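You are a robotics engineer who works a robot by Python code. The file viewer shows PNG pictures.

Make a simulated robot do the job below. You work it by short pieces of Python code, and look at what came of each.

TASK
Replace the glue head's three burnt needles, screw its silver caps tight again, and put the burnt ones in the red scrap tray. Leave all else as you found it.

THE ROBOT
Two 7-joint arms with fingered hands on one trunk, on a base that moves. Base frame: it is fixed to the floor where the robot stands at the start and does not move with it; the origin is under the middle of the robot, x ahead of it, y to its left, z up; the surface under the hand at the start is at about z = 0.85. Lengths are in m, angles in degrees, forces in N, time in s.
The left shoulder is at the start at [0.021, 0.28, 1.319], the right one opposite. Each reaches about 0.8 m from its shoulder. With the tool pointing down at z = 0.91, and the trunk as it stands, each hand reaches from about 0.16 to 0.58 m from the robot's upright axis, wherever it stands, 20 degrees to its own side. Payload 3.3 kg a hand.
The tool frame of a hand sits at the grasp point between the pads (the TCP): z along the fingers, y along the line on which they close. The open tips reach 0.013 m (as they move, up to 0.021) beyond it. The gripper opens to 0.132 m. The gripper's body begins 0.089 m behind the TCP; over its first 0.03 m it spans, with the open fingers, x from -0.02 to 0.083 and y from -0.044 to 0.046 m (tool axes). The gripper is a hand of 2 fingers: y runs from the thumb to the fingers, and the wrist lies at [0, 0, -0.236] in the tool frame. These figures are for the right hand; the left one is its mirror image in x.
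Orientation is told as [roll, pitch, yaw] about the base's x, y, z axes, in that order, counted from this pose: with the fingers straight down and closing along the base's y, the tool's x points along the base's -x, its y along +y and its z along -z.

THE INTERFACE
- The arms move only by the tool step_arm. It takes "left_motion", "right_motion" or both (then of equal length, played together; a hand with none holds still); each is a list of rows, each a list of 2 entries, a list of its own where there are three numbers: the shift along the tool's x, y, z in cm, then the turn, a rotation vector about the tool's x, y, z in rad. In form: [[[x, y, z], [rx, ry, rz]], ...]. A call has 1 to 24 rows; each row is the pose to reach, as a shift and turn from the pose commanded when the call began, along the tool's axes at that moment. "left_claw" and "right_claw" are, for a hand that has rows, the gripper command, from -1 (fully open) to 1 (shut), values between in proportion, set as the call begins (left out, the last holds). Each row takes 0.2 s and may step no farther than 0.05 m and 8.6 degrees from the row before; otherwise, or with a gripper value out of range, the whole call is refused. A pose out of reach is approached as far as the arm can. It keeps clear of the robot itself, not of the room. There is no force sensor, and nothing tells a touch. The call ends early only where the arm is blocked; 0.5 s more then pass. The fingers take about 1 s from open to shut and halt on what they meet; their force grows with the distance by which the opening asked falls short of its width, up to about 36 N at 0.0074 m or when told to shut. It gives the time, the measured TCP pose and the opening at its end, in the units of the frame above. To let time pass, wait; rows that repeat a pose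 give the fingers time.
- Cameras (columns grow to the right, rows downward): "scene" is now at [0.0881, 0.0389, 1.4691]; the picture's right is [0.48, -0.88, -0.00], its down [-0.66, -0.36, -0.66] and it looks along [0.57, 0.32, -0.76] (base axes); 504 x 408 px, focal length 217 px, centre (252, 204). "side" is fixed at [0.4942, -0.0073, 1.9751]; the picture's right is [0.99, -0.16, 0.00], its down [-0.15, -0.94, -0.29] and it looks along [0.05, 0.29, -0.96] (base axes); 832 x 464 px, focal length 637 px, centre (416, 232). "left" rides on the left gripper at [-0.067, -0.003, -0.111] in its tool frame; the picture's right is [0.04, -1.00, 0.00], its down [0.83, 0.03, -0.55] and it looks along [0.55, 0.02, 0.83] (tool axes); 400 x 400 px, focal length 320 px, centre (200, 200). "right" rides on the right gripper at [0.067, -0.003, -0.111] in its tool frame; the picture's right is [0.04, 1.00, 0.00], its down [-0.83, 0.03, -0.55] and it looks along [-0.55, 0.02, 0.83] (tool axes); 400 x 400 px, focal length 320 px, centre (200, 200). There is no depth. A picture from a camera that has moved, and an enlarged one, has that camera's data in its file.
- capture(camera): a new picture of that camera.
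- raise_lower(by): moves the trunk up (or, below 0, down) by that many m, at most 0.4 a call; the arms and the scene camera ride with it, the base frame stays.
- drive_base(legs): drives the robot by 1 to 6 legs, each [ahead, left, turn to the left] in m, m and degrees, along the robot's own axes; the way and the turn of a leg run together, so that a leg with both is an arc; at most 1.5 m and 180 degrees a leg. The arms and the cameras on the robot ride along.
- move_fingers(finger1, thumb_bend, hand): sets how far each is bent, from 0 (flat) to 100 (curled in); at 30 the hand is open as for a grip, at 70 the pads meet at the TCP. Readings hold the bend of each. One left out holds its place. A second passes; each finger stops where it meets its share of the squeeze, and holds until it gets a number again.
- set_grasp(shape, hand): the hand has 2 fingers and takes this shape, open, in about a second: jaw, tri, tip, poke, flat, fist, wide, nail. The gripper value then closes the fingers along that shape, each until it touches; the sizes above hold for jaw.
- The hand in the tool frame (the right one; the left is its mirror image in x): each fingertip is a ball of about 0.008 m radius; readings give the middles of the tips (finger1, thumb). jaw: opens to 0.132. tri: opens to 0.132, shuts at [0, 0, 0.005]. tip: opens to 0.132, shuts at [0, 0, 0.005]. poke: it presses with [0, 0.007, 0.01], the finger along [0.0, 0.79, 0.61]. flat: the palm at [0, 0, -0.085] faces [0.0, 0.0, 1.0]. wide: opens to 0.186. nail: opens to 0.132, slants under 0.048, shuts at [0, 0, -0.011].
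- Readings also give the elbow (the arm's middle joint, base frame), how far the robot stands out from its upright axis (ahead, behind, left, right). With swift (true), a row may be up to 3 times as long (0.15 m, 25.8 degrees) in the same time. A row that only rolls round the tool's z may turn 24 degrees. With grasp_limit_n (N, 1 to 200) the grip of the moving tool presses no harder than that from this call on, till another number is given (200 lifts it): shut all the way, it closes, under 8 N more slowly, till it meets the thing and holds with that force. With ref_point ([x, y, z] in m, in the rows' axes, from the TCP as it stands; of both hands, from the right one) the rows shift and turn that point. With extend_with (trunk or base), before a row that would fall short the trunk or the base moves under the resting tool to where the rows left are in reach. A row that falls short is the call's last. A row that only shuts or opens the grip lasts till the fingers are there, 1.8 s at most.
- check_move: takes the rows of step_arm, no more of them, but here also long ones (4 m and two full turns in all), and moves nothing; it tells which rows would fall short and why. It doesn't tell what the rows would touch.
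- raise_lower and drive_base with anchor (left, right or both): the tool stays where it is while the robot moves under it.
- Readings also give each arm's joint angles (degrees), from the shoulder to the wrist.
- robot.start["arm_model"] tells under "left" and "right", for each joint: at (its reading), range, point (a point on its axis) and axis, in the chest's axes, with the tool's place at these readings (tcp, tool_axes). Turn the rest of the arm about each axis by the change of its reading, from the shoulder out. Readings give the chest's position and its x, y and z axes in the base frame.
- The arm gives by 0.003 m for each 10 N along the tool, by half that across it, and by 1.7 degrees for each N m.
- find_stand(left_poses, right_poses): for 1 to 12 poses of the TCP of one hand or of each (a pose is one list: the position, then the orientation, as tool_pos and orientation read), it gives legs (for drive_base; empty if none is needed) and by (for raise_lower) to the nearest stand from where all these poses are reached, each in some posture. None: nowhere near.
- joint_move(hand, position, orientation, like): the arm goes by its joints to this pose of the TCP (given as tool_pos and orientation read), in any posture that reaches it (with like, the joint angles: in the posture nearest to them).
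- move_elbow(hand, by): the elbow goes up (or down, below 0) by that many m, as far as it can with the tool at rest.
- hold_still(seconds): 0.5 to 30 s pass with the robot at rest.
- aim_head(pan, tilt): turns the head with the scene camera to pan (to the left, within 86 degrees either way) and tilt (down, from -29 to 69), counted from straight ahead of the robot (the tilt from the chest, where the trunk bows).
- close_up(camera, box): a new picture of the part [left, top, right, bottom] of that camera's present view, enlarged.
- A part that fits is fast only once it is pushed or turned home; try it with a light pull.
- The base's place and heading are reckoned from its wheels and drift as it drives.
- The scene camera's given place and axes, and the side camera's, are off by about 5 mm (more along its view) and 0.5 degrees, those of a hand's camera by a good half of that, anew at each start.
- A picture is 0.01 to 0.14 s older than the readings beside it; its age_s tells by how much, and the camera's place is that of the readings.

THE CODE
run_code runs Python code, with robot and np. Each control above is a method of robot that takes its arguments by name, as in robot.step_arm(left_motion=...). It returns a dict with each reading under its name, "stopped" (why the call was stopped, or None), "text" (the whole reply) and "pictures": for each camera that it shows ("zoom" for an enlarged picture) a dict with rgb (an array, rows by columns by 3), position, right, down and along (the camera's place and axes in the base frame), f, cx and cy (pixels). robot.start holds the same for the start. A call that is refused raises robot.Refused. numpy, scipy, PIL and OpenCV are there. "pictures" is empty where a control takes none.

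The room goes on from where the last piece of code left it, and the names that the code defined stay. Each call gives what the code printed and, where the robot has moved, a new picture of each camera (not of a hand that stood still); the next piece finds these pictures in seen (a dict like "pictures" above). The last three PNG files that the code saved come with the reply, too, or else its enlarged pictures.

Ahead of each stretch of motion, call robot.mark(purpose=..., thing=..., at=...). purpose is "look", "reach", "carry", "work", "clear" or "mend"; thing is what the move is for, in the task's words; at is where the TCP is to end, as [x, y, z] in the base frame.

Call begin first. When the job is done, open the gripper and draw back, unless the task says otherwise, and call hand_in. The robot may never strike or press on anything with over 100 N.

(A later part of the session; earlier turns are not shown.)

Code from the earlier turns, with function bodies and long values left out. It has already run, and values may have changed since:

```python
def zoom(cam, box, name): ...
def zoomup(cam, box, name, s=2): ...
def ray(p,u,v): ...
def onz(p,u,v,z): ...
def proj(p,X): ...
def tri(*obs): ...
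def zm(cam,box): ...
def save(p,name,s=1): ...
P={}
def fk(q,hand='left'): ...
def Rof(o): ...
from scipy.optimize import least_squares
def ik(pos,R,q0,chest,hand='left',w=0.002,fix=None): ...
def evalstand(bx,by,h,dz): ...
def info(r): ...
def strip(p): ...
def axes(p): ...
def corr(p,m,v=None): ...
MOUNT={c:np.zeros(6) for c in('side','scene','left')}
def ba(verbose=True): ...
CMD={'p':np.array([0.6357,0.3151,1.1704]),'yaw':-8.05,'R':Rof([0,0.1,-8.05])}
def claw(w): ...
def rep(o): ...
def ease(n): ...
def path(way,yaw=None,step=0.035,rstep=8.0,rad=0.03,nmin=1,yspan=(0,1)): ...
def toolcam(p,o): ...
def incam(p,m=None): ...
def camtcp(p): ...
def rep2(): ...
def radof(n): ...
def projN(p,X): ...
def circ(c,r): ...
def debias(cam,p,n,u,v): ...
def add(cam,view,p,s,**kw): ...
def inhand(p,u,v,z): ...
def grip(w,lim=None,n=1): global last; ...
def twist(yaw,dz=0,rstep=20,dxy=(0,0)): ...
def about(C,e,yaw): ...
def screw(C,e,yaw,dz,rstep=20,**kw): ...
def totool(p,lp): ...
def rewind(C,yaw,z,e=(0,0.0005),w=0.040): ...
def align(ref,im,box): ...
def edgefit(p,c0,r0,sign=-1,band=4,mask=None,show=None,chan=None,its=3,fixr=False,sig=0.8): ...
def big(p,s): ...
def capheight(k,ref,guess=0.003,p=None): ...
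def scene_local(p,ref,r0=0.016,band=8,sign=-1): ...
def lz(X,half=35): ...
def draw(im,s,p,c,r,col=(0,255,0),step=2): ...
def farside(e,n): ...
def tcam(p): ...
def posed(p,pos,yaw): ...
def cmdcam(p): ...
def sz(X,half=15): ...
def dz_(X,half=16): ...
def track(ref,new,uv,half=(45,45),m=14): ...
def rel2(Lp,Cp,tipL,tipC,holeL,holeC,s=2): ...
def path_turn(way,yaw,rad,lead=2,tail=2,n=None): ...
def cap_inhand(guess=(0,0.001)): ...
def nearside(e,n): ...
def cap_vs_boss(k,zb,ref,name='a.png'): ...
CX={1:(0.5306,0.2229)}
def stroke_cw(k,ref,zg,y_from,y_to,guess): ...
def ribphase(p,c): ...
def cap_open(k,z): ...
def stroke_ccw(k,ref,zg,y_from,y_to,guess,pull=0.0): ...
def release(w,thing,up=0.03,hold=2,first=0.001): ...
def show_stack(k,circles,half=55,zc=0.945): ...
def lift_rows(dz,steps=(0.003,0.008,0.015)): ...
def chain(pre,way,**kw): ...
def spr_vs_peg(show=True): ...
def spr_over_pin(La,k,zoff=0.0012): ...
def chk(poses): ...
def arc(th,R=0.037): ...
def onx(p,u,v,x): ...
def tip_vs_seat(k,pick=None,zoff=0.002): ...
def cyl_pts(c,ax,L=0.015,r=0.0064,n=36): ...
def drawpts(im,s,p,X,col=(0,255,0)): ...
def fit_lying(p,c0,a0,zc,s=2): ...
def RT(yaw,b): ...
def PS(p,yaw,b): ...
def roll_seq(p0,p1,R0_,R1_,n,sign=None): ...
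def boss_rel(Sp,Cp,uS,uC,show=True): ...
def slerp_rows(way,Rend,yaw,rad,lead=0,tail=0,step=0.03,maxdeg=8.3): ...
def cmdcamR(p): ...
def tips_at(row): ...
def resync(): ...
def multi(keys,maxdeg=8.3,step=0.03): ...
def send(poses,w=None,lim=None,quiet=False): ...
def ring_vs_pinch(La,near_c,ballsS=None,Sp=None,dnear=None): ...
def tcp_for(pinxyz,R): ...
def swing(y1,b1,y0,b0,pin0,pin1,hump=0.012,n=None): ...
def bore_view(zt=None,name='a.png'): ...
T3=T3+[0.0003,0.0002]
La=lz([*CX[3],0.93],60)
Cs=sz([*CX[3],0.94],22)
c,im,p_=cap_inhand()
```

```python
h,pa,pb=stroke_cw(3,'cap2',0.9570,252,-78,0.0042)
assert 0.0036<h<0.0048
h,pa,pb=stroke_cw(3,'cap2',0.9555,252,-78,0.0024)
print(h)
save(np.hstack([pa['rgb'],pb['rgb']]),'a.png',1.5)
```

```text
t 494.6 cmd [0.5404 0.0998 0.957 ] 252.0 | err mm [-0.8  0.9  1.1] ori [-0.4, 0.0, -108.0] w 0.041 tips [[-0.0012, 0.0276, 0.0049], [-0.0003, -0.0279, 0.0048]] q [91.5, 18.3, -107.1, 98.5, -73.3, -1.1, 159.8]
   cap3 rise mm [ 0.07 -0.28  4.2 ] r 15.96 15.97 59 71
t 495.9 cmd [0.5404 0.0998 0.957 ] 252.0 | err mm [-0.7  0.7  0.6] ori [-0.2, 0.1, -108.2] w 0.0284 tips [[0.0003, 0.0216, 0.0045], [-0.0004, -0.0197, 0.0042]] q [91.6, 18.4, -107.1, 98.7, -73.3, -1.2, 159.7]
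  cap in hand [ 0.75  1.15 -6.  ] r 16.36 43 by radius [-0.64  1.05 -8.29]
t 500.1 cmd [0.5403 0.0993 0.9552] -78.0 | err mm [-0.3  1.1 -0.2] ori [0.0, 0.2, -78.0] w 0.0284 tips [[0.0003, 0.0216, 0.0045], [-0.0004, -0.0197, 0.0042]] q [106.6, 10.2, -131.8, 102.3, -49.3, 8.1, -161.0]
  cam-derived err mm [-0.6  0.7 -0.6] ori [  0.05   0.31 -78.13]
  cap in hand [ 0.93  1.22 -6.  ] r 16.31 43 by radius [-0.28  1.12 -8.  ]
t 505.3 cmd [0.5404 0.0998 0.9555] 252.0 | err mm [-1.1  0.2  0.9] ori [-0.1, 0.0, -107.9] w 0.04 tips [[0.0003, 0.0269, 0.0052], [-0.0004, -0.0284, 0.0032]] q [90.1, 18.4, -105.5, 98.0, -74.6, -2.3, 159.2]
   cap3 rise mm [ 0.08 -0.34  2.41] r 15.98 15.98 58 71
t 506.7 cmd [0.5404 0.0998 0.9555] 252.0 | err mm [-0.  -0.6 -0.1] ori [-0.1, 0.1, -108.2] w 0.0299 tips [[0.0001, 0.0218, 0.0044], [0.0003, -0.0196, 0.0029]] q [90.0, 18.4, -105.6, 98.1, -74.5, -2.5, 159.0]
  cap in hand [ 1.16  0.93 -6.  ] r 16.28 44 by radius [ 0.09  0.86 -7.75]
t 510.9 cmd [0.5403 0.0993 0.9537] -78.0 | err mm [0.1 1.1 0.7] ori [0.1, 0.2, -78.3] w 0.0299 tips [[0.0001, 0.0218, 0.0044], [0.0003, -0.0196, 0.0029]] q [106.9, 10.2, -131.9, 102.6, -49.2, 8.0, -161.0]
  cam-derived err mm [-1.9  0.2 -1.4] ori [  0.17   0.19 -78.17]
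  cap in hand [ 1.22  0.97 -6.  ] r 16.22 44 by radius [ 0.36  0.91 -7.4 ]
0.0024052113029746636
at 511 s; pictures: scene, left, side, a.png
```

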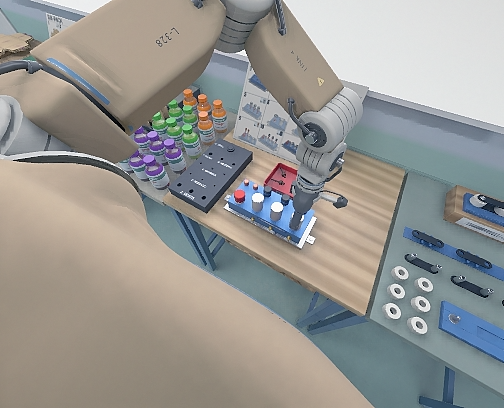

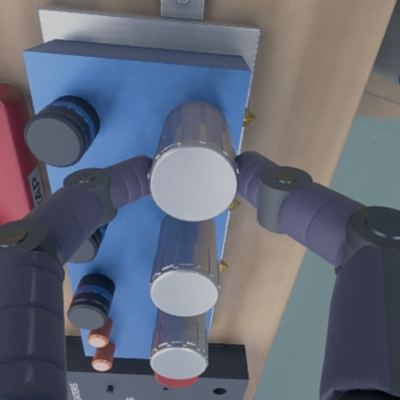

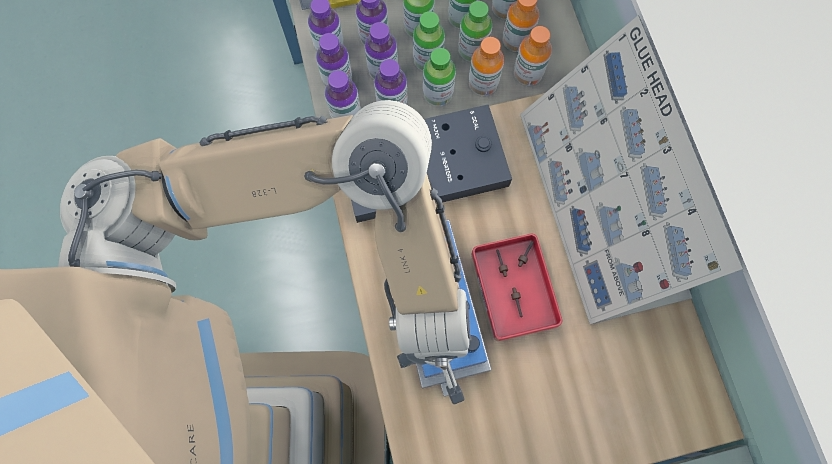

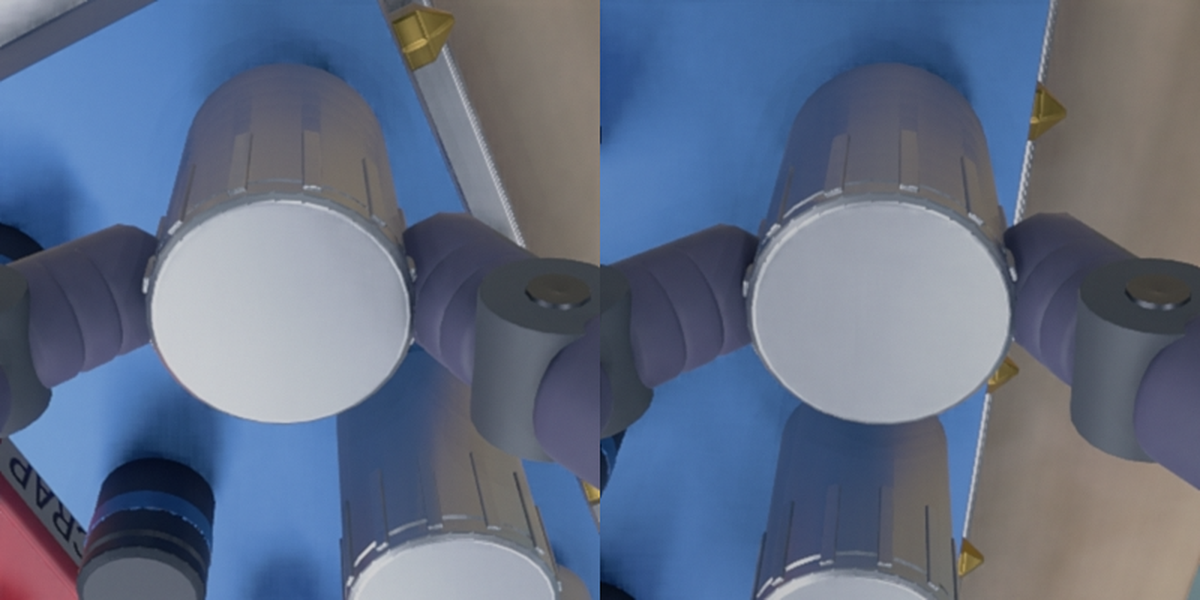

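```python
rewind(CX[3],60,0.9545,e=(0.0006,0.0005))
h=capheight('cap3','cap2',0.0006)
grip(0,lim=200)
c,im,pa=cap_inhand()
screw(CX[3],(0.0007,0.0008),-62,-0.0006,rstep=16); rep2()
c,im2,pb=cap_inhand()
capheight('cap3','cap2',0.0)
save(np.hstack([pa['rgb'],pb['rgb']]),'a.png',1.5)
```

```text
t 513.9 cmd [0.5417 0.1002 0.9545] 60.0 | err mm [ 0.4  0.  -0.9] ori [0.0, 0.1, 60.0] w 0.0399 tips [[-0.0001, 0.0279, 0.0053], [0.0003, -0.0279, 0.0048]] q [94.7, 17.6, -111.9, 99.3, -68.9, 0.7, -31.0]
   cap3 rise mm [ 0.08 -0.32  0.63] r 16.0 15.97 70 61
t 515.2 cmd [0.5417 0.1002 0.9545] 60.0 | err mm [ 0.8  1.3 -1.3] ori [0.1, 0.1, 60.0] w 0.0281 tips [[-0.0001, 0.0209, 0.0039], [-0.0007, -0.0198, 0.0036]] q [94.6, 17.4, -112.0, 98.9, -68.8, 0.8, -31.3]
  cap in hand [ 3.11  0.62 -6.  ] r 15.99 44 by radius [ 3.16  0.62 -5.93]
t 517.7 cmd [0.5406 0.0989 0.9539] -62.0 | err mm [-2.4  4.1 -0.5] ori [0.0, 0.4, -61.5] w 0.028 tips [[-0.0001, 0.0209, 0.0039], [-0.0007, -0.0198, 0.0036]] q [104.7, 11.4, -129.4, 101.8, -52.0, 7.1, -145.9]
  cam-derived err mm [-2.9  3.8 -1.6] ori [  0.13   0.42 -61.55]
  cap in hand [-2.73  0.58 -6.  ] r 16.16 39 by radius [-3.33  0.54 -7.04]
   cap3 rise mm [-0.01  0.05 -0.02] r 15.8 15.98 23 71
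at 518 s; pictures: scene, left, side, a.png
```

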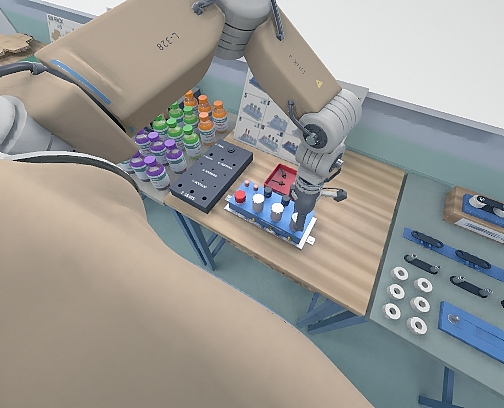

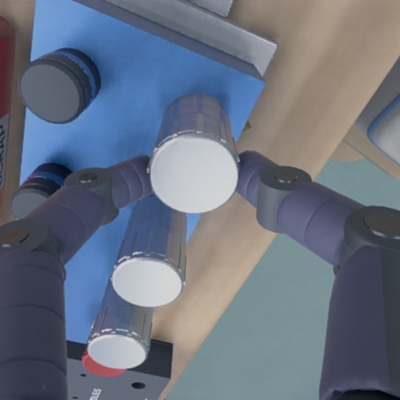

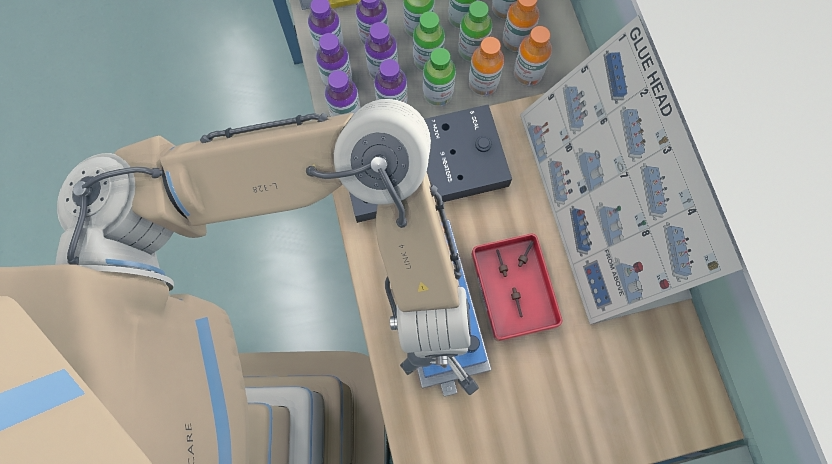

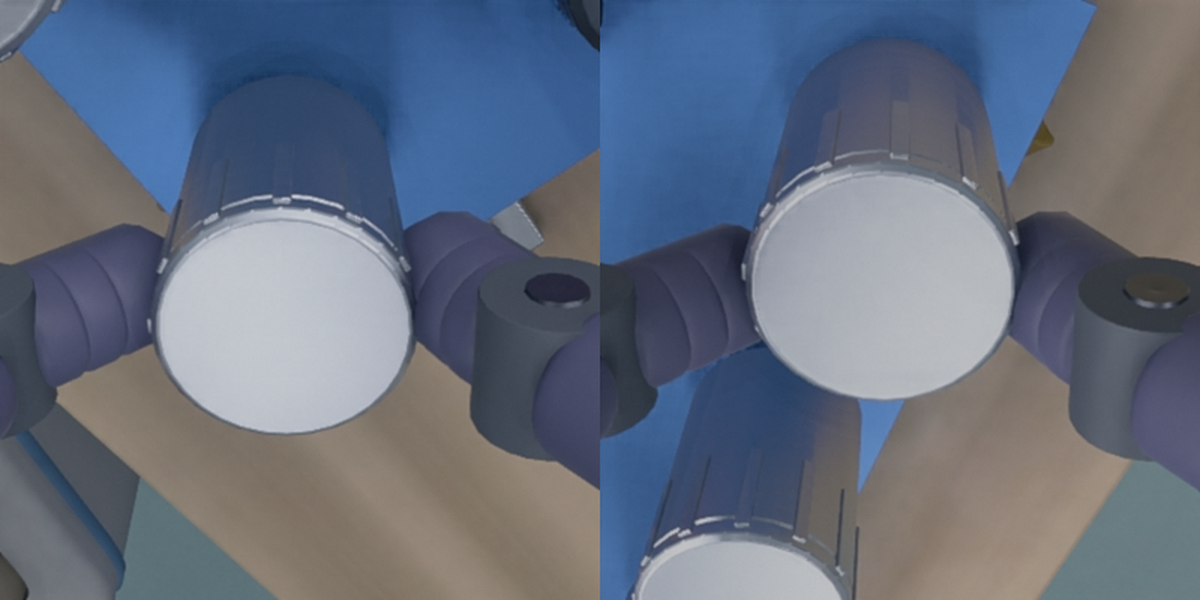

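```python
robot.mark(purpose="clear", thing="third silver cap", at=[0.5406,0.0989,1.10])
p0=CMD['p'].copy()
send([(p0+[0,0,s],-62) for s in (0.0005,0.001,0.007,0.02,0.042,0.07,0.098,0.122,0.138,0.146)],w=0.05)
for a,b in (('cap1','cap2'),('cap2','cap1'),('cap2','cap3'),('cap3','cap2')): capheight(a,b,0.0)
Cf=sz([0.545,0.165,0.93],36); save(Cf,'a.png',2)
pics={k:v for k,v in globals().items() if isinstance(v,dict) and 'rgb' in v and 'position' in v}
for k,v in pics.items():
    if v['rgb'].shape[:2]==(408,504):
        vis=[bool(0<proj(v,P[c])[0]<504 and 0<proj(v,P[c])[1]<408) for c in ('cap1','cap2','cap3','blk1','blk2','blk3','red')]
        print(k,round(v['f']),np.round(v['position'],3),vis)
```

```text
t 521.0 cmd [0.5406 0.0989 1.0999] -62 | err mm [-0.5  1.3 -0.3] ori [0.0, 0.0, -62.0] w 0.0512 tips [[0.0004, 0.0333, 0.0046], [-0.0007, -0.033, 0.004]] q [124.6, 15.9, -119.9, 107.7, -61.6, 25.4, -144.7]
   cap1 rise mm [-0.16  0.25 -0.07] r 16.02 16.02 72 72
   cap2 rise mm [ 0.12 -0.28  0.16] r 16.02 16.02 72 71
   cap2 rise mm [-0.13  0.3   0.05] r 16.0 16.02 71 69
   cap3 rise mm [ 0.08 -0.33  0.07] r 16.02 16.0 69 71
z3 2430 [0.088 0.039 1.469] [False, False, False, False, False, False, False]
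C1 1302 [0.088 0.039 1.469] [True, True, True, True, True, True, True]
C3 1302 [0.088 0.039 1.469] [False, False, False, False, False, False, True]
A 632 [0.23  0.03  1.464] [True, True, True, True, True, True, True]
sc 217 [0.088 0.039 1.469] [True, True, True, True, True, True, True]
C5 1093 [0.23  0.031 1.461] [True, True, True, True, True, True, True]
C6 1213 [0.23  0.031 1.461] [False, False, False, False, False, False, True]
C7 877 [0.23  0.031 1.46 ] [True, True, True, True, True, True, True]
C8 1302 [0.23  0.031 1.46 ] [True, True, True, True, True, True, True]
C9 1302 [0.23  0.03  1.461] [True, True, True, True, True, True, True]
C10 1302 [0.23  0.031 1.46 ] [True, True, True, True, True, True, True]
C11 1302 [0.229 0.031 1.459] [True, True, True, True, True, True, True]
C12 1302 [0.231 0.031 1.459] [True, True, True, True, True, True, True]
C13 1302 [0.23  0.031 1.459] [True, True, True, True, True, True, True]
Z 2951 [0.23  0.031 1.459] [True, False, False, True, False, False, True]
C14 2951 [0.23  0.031 1.461] [True, False, False, True, False, False, True]
C15 2951 [0.23  0.031 1.461] [True, False, False, True, False, False, True]
C16 2159 [0.23  0.031 1.461] [True, True, False, True, True, False, True]
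C17 2734 [0.23  0.031 1.461] [False, False, False, False, False, False, False]
C18 2159 [0.229 0.031 1.46 ] [True, True, False, True, False, False, True]
C19 2459 [0.23  0.028 1.459] [False, False, False, False, False, False, True]
C20 2459 [0.23  0.028 1.459] [False, False, False, False, False, False, True]
Cout 2951 [0.23  0.031 1.459] [True, False, False, True, False, False, True]
C21 1771 [0.23  0.026 1.463] [False, True, False, True, True, True, False]
Cpin 2951 [0.23  0.032 1.458] [True, False, False, True, False, False, True]
Cst2 2951 [0.23  0.028 1.467] [True, True, False, False, False, False, False]
Cout2 2951 [0.229 0.027 1.468] [True, True, False, False, True, False, False]
Cs 2012 [0.229 0.026 1.467] [False, True, True, False, False, True, False]
Ct 2012 [0.23  0.026 1.467] [True, False, False, True, True, False, False]
Cn 3472 [0.23  0.026 1.467] [False, False, False, False, True, False, False]
Csp 3405 [0.23  0.026 1.465] [True, False, False, False, False, False, True]
Cw 1702 [0.23  0.026 1.465] [True, True, False, True, False, False, True]
Cl 3405 [0.23  0.026 1.465] [True, False, False, False, False, False, True]
Cb 3472 [0.229 0.028 1.468] [False, False, False, False, False, False, False]
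Cb2 3472 [0.23  0.028 1.465] [False, False, False, False, False, False, False]
Cf 1230 [0.229 0.026 1.468] [True, True, True, True, True, True, True]
at 521 s; pictures: scene, left, side, a.png
```

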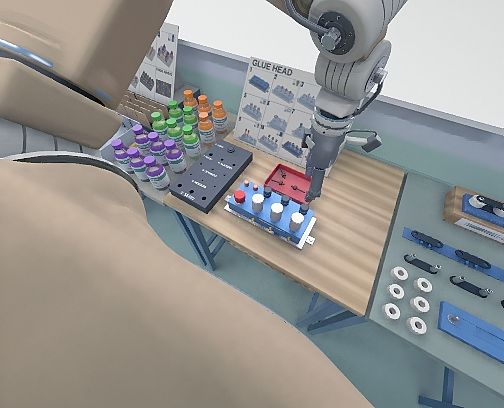

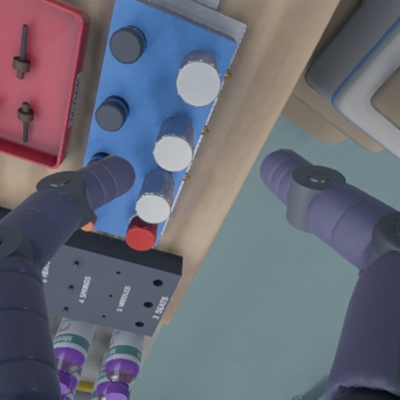

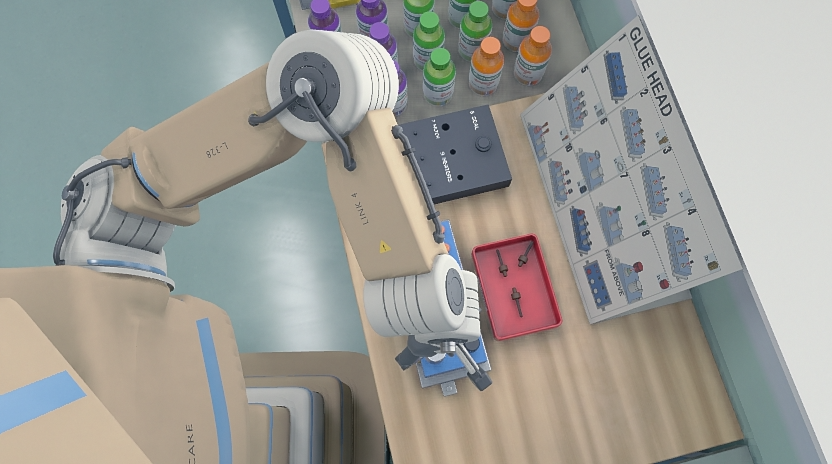

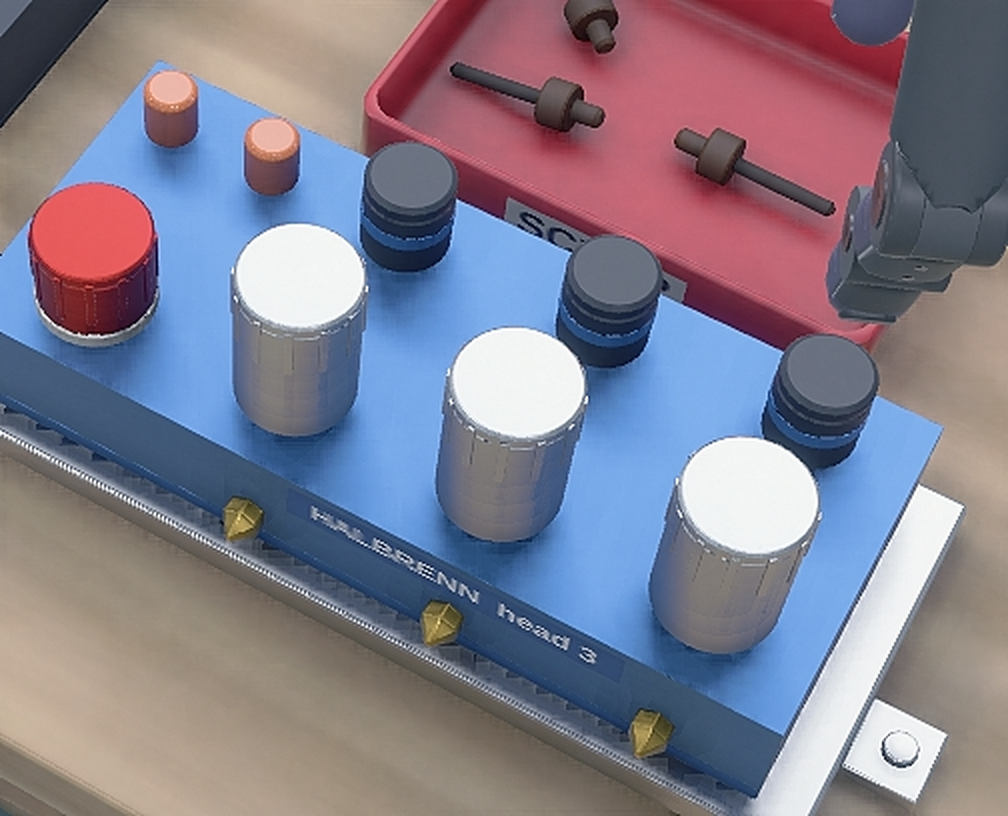

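```python
LM={'cap1':(0.016,-1,None),'cap2':(0.016,-1,None),'cap3':(0.016,-1,None),'red':(0.016,-1,[1,0,0]),'blk1':(None,-1,None),'blk2':(None,-1,None),'blk3':(None,-1,None)}
def fitall(p,show=False):
    if 'posed_' not in p: p=dict(p)
    out={}; im=big(p,2)
    c3,_,_=edgefit(p,P['cap2'],0.016,band=12,its=5); sh=c3-P['cap2']
    for k,(r0,sg,ch) in LM.items():
        try:
            uv=proj(p,P[k])
            if not(15<uv[0]<489 and 15<uv[1]<393): continue
            c,r_,n=edgefit(p,P[k]+sh,r0 or 0.0108,sign=sg,band=2.5 if r0 is None else 4,its=3,chan=ch,show=(im,2))
            out[k]=(proj(p,c),r_,n)
        except Exception as e: pass
    return out,im
OLD={k:globals()[k] for k in ('C5','C7','C8','C9','C10','C11','C12','C13','C16','C18')}
res={}
for k,p in OLD.items():
    o,im=fitall(p); res[k]=o; print(k,{a:(round(b[1]*1000,2),b[2]) for a,b in o.items()})
    if k=='C5': save(im,'a.png')
    if k=='C13': save(im,'b.png')
o,im=fitall(Cf); print('now',{a:(round(b[1]*1000,2),b[2]) for a,b in o.items()}); save(im,'c.png')
```

```text
C5 {'cap1': (np.float64(14.94), 20), 'cap2': (np.float64(16.04), 26), 'cap3': (np.float64(16.2), 24), 'red': (np.float64(15.17), 17), 'blk1': (np.float64(11.74), 13), 'blk2': (np.float64(11.37), 18), 'blk3': (np.float64(11.79), 21)}
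C7 {'cap1': (np.float64(16.57), 39), 'cap2': (np.float64(16.43), 71), 'cap3': (np.float64(16.33), 72), 'red': (np.float64(16.25), 70), 'blk1': (np.float64(11.4), 38), 'blk2': (np.float64(11.3), 64), 'blk3': (np.float64(11.39), 59)}
C8 {'cap1': (np.float64(16.26), 29), 'cap2': (np.float64(16.22), 30), 'cap3': (np.float64(16.21), 32), 'red': (np.float64(17.17), 40), 'blk1': (np.float64(10.36), 28), 'blk2': (np.float64(10.74), 16)}
C9 {'cap1': (np.float64(16.54), 29), 'cap2': (np.float64(16.34), 29), 'cap3': (np.float64(15.81), 36), 'red': (np.float64(16.84), 25), 'blk1': (np.float64(10.73), 28), 'blk2': (np.float64(10.58), 24)}
C10 {'cap1': (np.float64(15.8), 26), 'cap2': (np.float64(16.31), 35), 'cap3': (np.float64(15.65), 24), 'red': (np.float64(15.96), 32), 'blk1': (np.float64(10.79), 35), 'blk2': (np.float64(10.51), 28)}
C11 {'cap1': (np.float64(16.48), 30), 'cap2': (np.float64(15.57), 32), 'cap3': (np.float64(16.28), 22), 'red': (np.float64(15.71), 28), 'blk1': (np.float64(10.95), 23), 'blk2': (np.float64(10.09), 24)}
C12 {'cap1': (np.float64(16.07), 18), 'cap2': (np.float64(16.9), 22), 'cap3': (np.float64(16.66), 30), 'red': (np.float64(16.35), 28), 'blk1': (np.float64(10.76), 17), 'blk2': (np.float64(10.76), 25)}
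C13 {'cap1': (np.float64(16.2), 28), 'cap2': (np.float64(15.57), 29), 'cap3': (np.float64(15.49), 33), 'red': (np.float64(15.33), 31), 'blk1': (np.float64(10.29), 28), 'blk2': (np.float64(11.55), 20)}
C16 {'cap1': (np.float64(15.96), 17), 'cap2': (np.float64(15.42), 29), 'red': (np.float64(15.41), 13), 'blk1': (np.float64(11.09), 21), 'blk2': (np.float64(10.7), 18)}
C18 {'cap1': (np.float64(15.9), 26), 'cap2': (np.float64(16.03), 22), 'red': (np.float64(16.05), 35), 'blk1': (np.float64(10.99), 20)}
now {'cap1': (np.float64(16.07), 72), 'cap2': (np.float64(16.07), 72), 'cap3': (np.float64(16.08), 71), 'red': (np.float64(16.0), 72), 'blk1': (np.float64(11.15), 64), 'blk2': (np.float64(11.1), 68), 'blk3': (np.float64(11.12), 70)}
at 521 s; pictures: a.png, b.png, c.png
```

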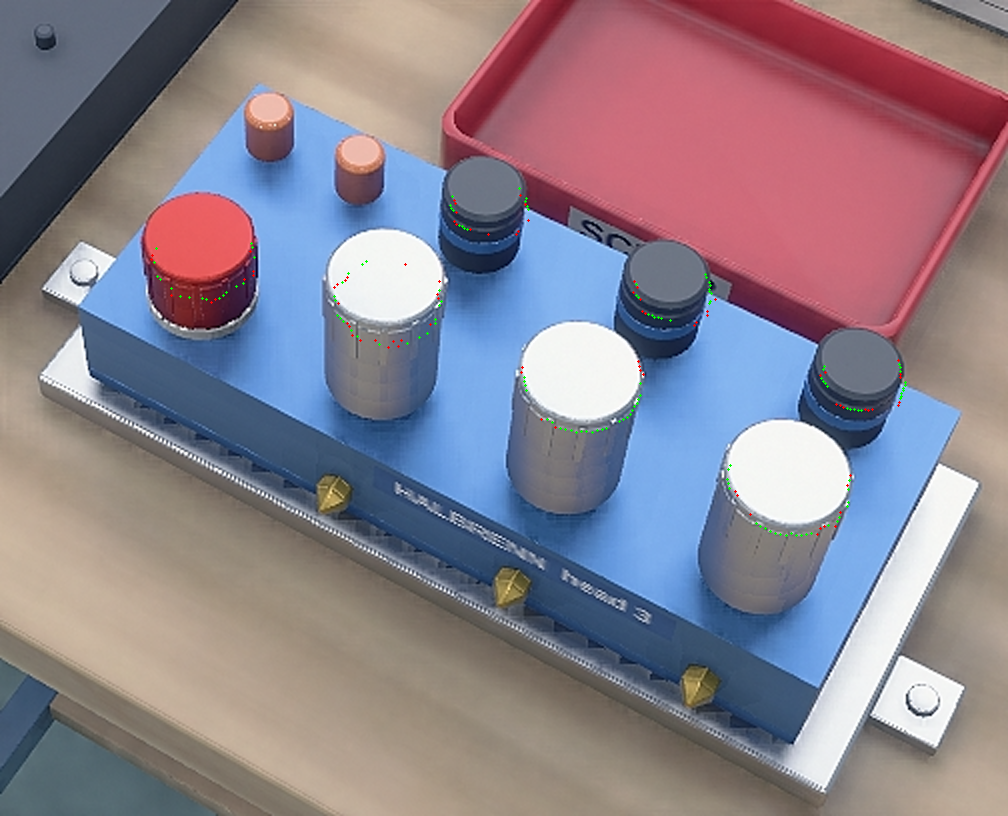

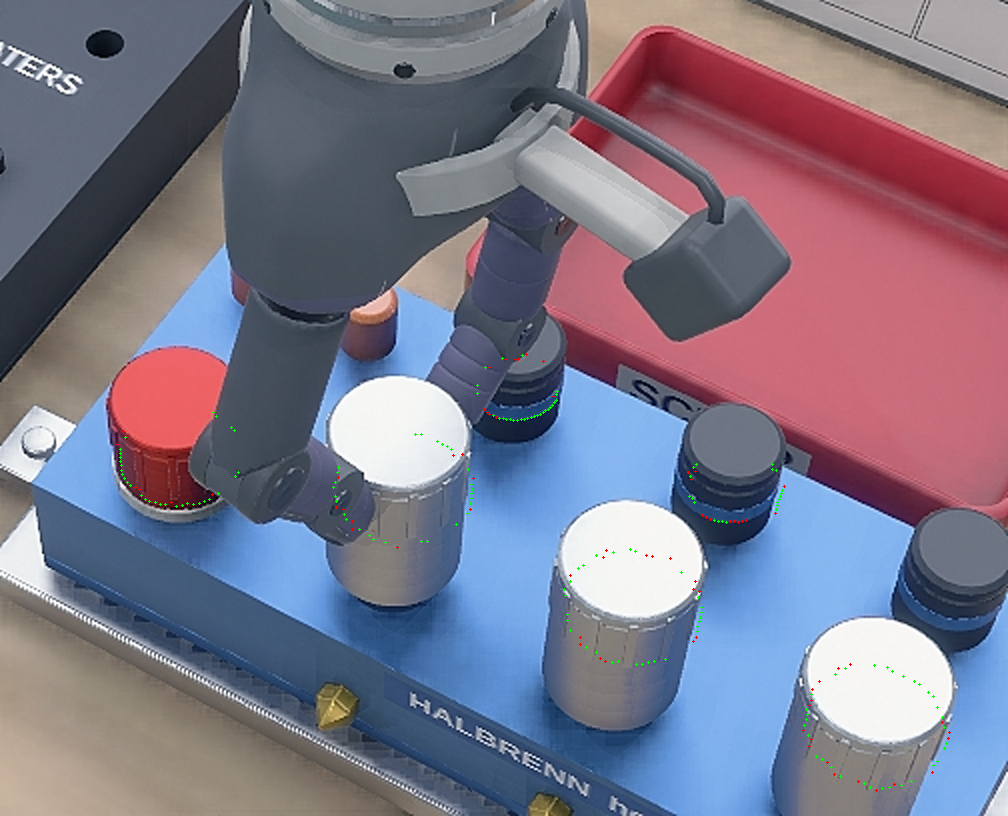

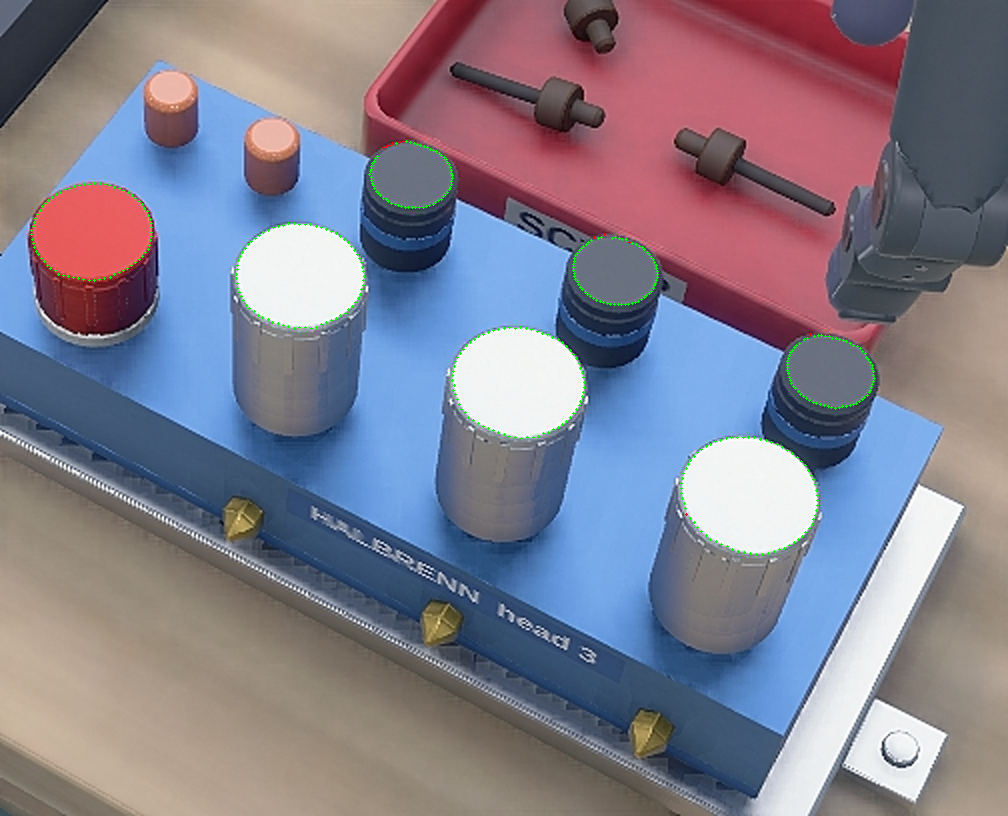

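```python
def best(p):
    cand=[p,corr(p,MOUNT['scene'])]; os_=[fitall(q)[0] for q in cand]
    i=int(np.argmax([sum(b[2] for b in o.values()) for o in os_])); return cand[i],os_[i]
obs=[]
for k,p in OLD.items():
    q,o=best(p); o={a:b for a,b in o.items() if b[2]>=58 and not (a=='cap1' and k not in('C5',))}
    print(k,{a:(round(b[1]*1000,2),b[2]) for a,b in o.items()})
    if len(o)>=3: obs.append((k,q,o,0))
uv=proj(corr(robot.capture(camera='scene')['pictures']['scene'],MOUNT['scene']),[0.545,0.18,0.93]); u,v=int(uv[0]),int(uv[1])
for j,(du,dv,hw,hh) in enumerate(((0,0,50,40),(1,1,42,34),(-1,0,42,34),(0,-1,44,36),(2,1,50,40),(1,-1,43,35))):
    p=corr(zm('scene',[u+du-hw,v+dv-hh,u+du+hw,v+dv+hh]),MOUNT['scene']); o,_=fitall(p); o={a:b for a,b in o.items() if b[2]>=58}
    print('now',j,round(p['f']),{a:(round(b[1]*1000,2),b[2]) for a,b in o.items()}); obs.append(('n%d'%j,p,o,1))
names=list(LM)
def solve(obs):
    def resid(x):
        XY=x[:14].reshape(7,2); rise=x[14:17]; r=[XY.ravel()/0.001*0.05]
        for i,(k,p,o,new) in enumerate(obs):
            vv=x[17+6*i:23+6*i]; q=corr(p,np.zeros(6),vv); r.append(vv[:3]/0.0015*0.05); r.append(vv[3:]/0.005*0.05)
            for a,b in o.items():
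                j=names.index(a); X=P[a]+[*XY[j],rise[j] if (new and j<3) else 0]
                r.append(proj(q,X)-b[0])
        return np.concatenate(r)
    s=least_squares(resid,np.zeros(17+6*len(obs)),x_scale=1e-4); J=s.jac; sig=np.sqrt((s.fun**2).sum()/(len(s.fun)-len(s.x))); C=np.linalg.inv(J.T@J)*sig**2
    print('rise mm',np.round(s.x[14:17]*1000,3),'+-',np.round(np.sqrt(np.diag(C))[14:17]*1000,3),'sig px',round(sig,3))
solve(obs)
```

```text
C5 {'cap1': (np.float64(16.12), 70), 'cap2': (np.float64(16.12), 70), 'cap3': (np.float64(16.08), 70), 'red': (np.float64(15.97), 71), 'blk1': (np.float64(11.16), 63), 'blk2': (np.float64(11.09), 65), 'blk3': (np.float64(11.09), 66)}
C7 {'cap2': (np.float64(16.43), 71), 'cap3': (np.float64(16.33), 72), 'red': (np.float64(16.25), 70), 'blk2': (np.float64(11.3), 64), 'blk3': (np.float64(11.39), 59)}
C8 {'cap2': (np.float64(16.08), 70), 'cap3': (np.float64(16.08), 72), 'red': (np.float64(15.93), 71), 'blk1': (np.float64(11.15), 64), 'blk2': (np.float64(11.13), 70)}
C9 {'cap2': (np.float64(16.04), 66), 'cap3': (np.float64(16.07), 72), 'blk2': (np.float64(11.13), 67), 'blk3': (np.float64(11.12), 59)}
C10 {'cap2': (np.float64(16.04), 70), 'cap3': (np.float64(16.06), 72), 'red': (np.float64(15.95), 69), 'blk2': (np.float64(11.12), 69)}
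C11 {'cap2': (np.float64(16.06), 68), 'cap3': (np.float64(16.07), 71), 'blk2': (np.float64(11.13), 67)}
C12 {'cap2': (np.float64(16.07), 72), 'cap3': (np.float64(16.05), 71), 'blk2': (np.float64(11.16), 66), 'blk3': (np.float64(11.07), 59)}
C13 {'cap2': (np.float64(16.04), 72), 'cap3': (np.float64(16.05), 71), 'blk2': (np.float64(11.15), 68)}
C16 {'cap2': (np.float64(16.03), 67), 'blk1': (np.float64(11.08), 65), 'blk2': (np.float64(11.11), 69)}
C18 {'cap2': (np.float64(16.0), 70)}
now 0 1094 {'cap1': (np.float64(16.13), 69), 'cap2': (np.float64(16.11), 71), 'cap3': (np.float64(16.11), 70), 'red': (np.float64(15.94), 69), 'blk1': (np.float64(11.15), 63), 'blk2': (np.float64(11.1), 66), 'blk3': (np.float64(11.12), 68)}
now 1 1302 {'cap1': (np.float64(16.05), 71), 'cap2': (np.float64(16.05), 70), 'cap3': (np.float64(16.05), 70), 'red': (np.float64(15.98), 71), 'blk1': (np.float64(11.13), 62), 'blk2': (np.float64(11.11), 69), 'blk3': (np.float64(11.14), 70)}
now 2 1302 {'cap1': (np.float64(16.06), 70), 'cap2': (np.float64(16.06), 72), 'cap3': (np.float64(16.05), 72), 'red': (np.float64(15.99), 70), 'blk1': (np.float64(11.12), 62), 'blk2': (np.float64(11.09), 69), 'blk3': (np.float64(11.11), 68)}
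now 3 1230 {'cap1': (np.float64(16.08), 70), 'cap2': (np.float64(16.06), 71), 'cap3': (np.float64(16.07), 70), 'red': (np.float64(15.98), 68), 'blk1': (np.float64(11.17), 65), 'blk2': (np.float64(11.11), 69), 'blk3': (np.float64(11.14), 68)}
now 4 1094 {'cap1': (np.float64(16.12), 71), 'cap2': (np.float64(16.12), 69), 'cap3': (np.float64(16.09), 71), 'red': (np.float64(15.93), 71), 'blk1': (np.float64(11.17), 63), 'blk2': (np.float64(11.09), 67), 'blk3': (np.float64(11.16), 65)}
now 5 1265 {'cap1': (np.float64(16.05), 70), 'cap2': (np.float64(16.06), 71), 'cap3': (np.float64(16.08), 71), 'red': (np.float64(15.97), 70), 'blk1': (np.float64(11.16), 63), 'blk2': (np.float64(11.12), 70), 'blk3': (np.float64(11.12), 67)}
rise mm [ 0.014 -0.024 -0.023] +- [0.056 0.054 0.065] sig px 0.033
at 521 s; pictures: 1112_zoom.png, 1113_zoom.png, 1114_zoom.png
```

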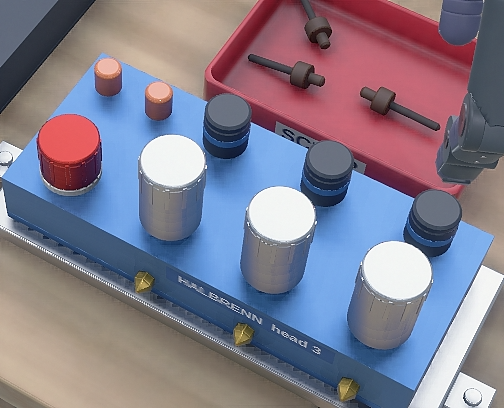

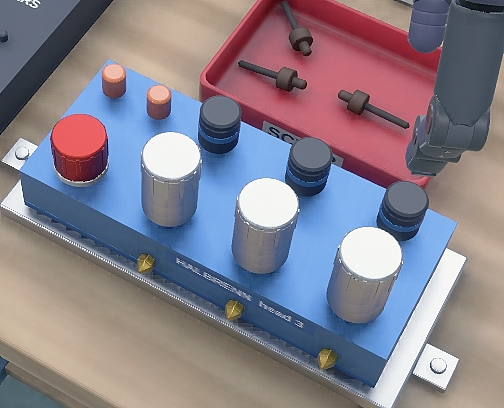

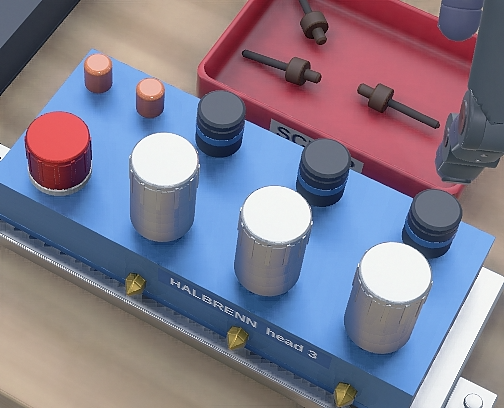

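```python
from PIL import Image
r = robot.capture(camera="side")
p = r["pictures"]["side"]
Image.fromarray(p["rgb"]).save("final_side.png")
r2 = robot.capture(camera="scene")
Image.fromarray(r2["pictures"]["scene"]["rgb"]).save("final_scene.png")
print(r2["text"][:1500])
```

```text
taken
at 521 s; pictures: final_side.png, final_scene.png
```

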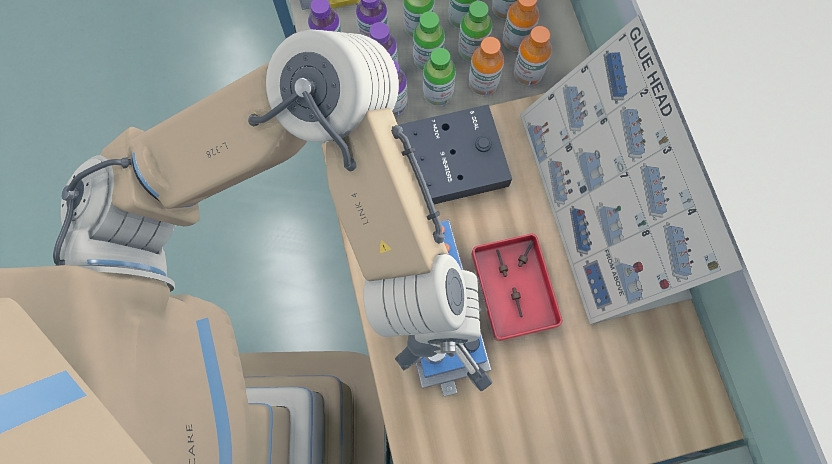

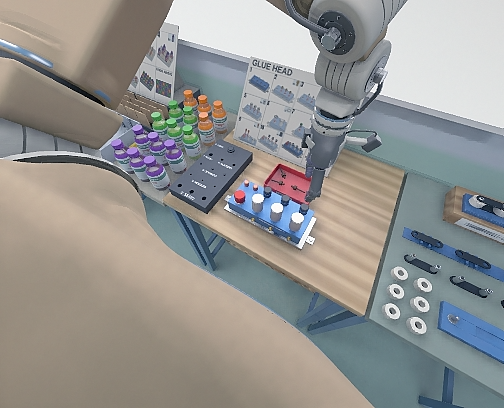

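Request:
hand_in()

```text
Handed in.
```

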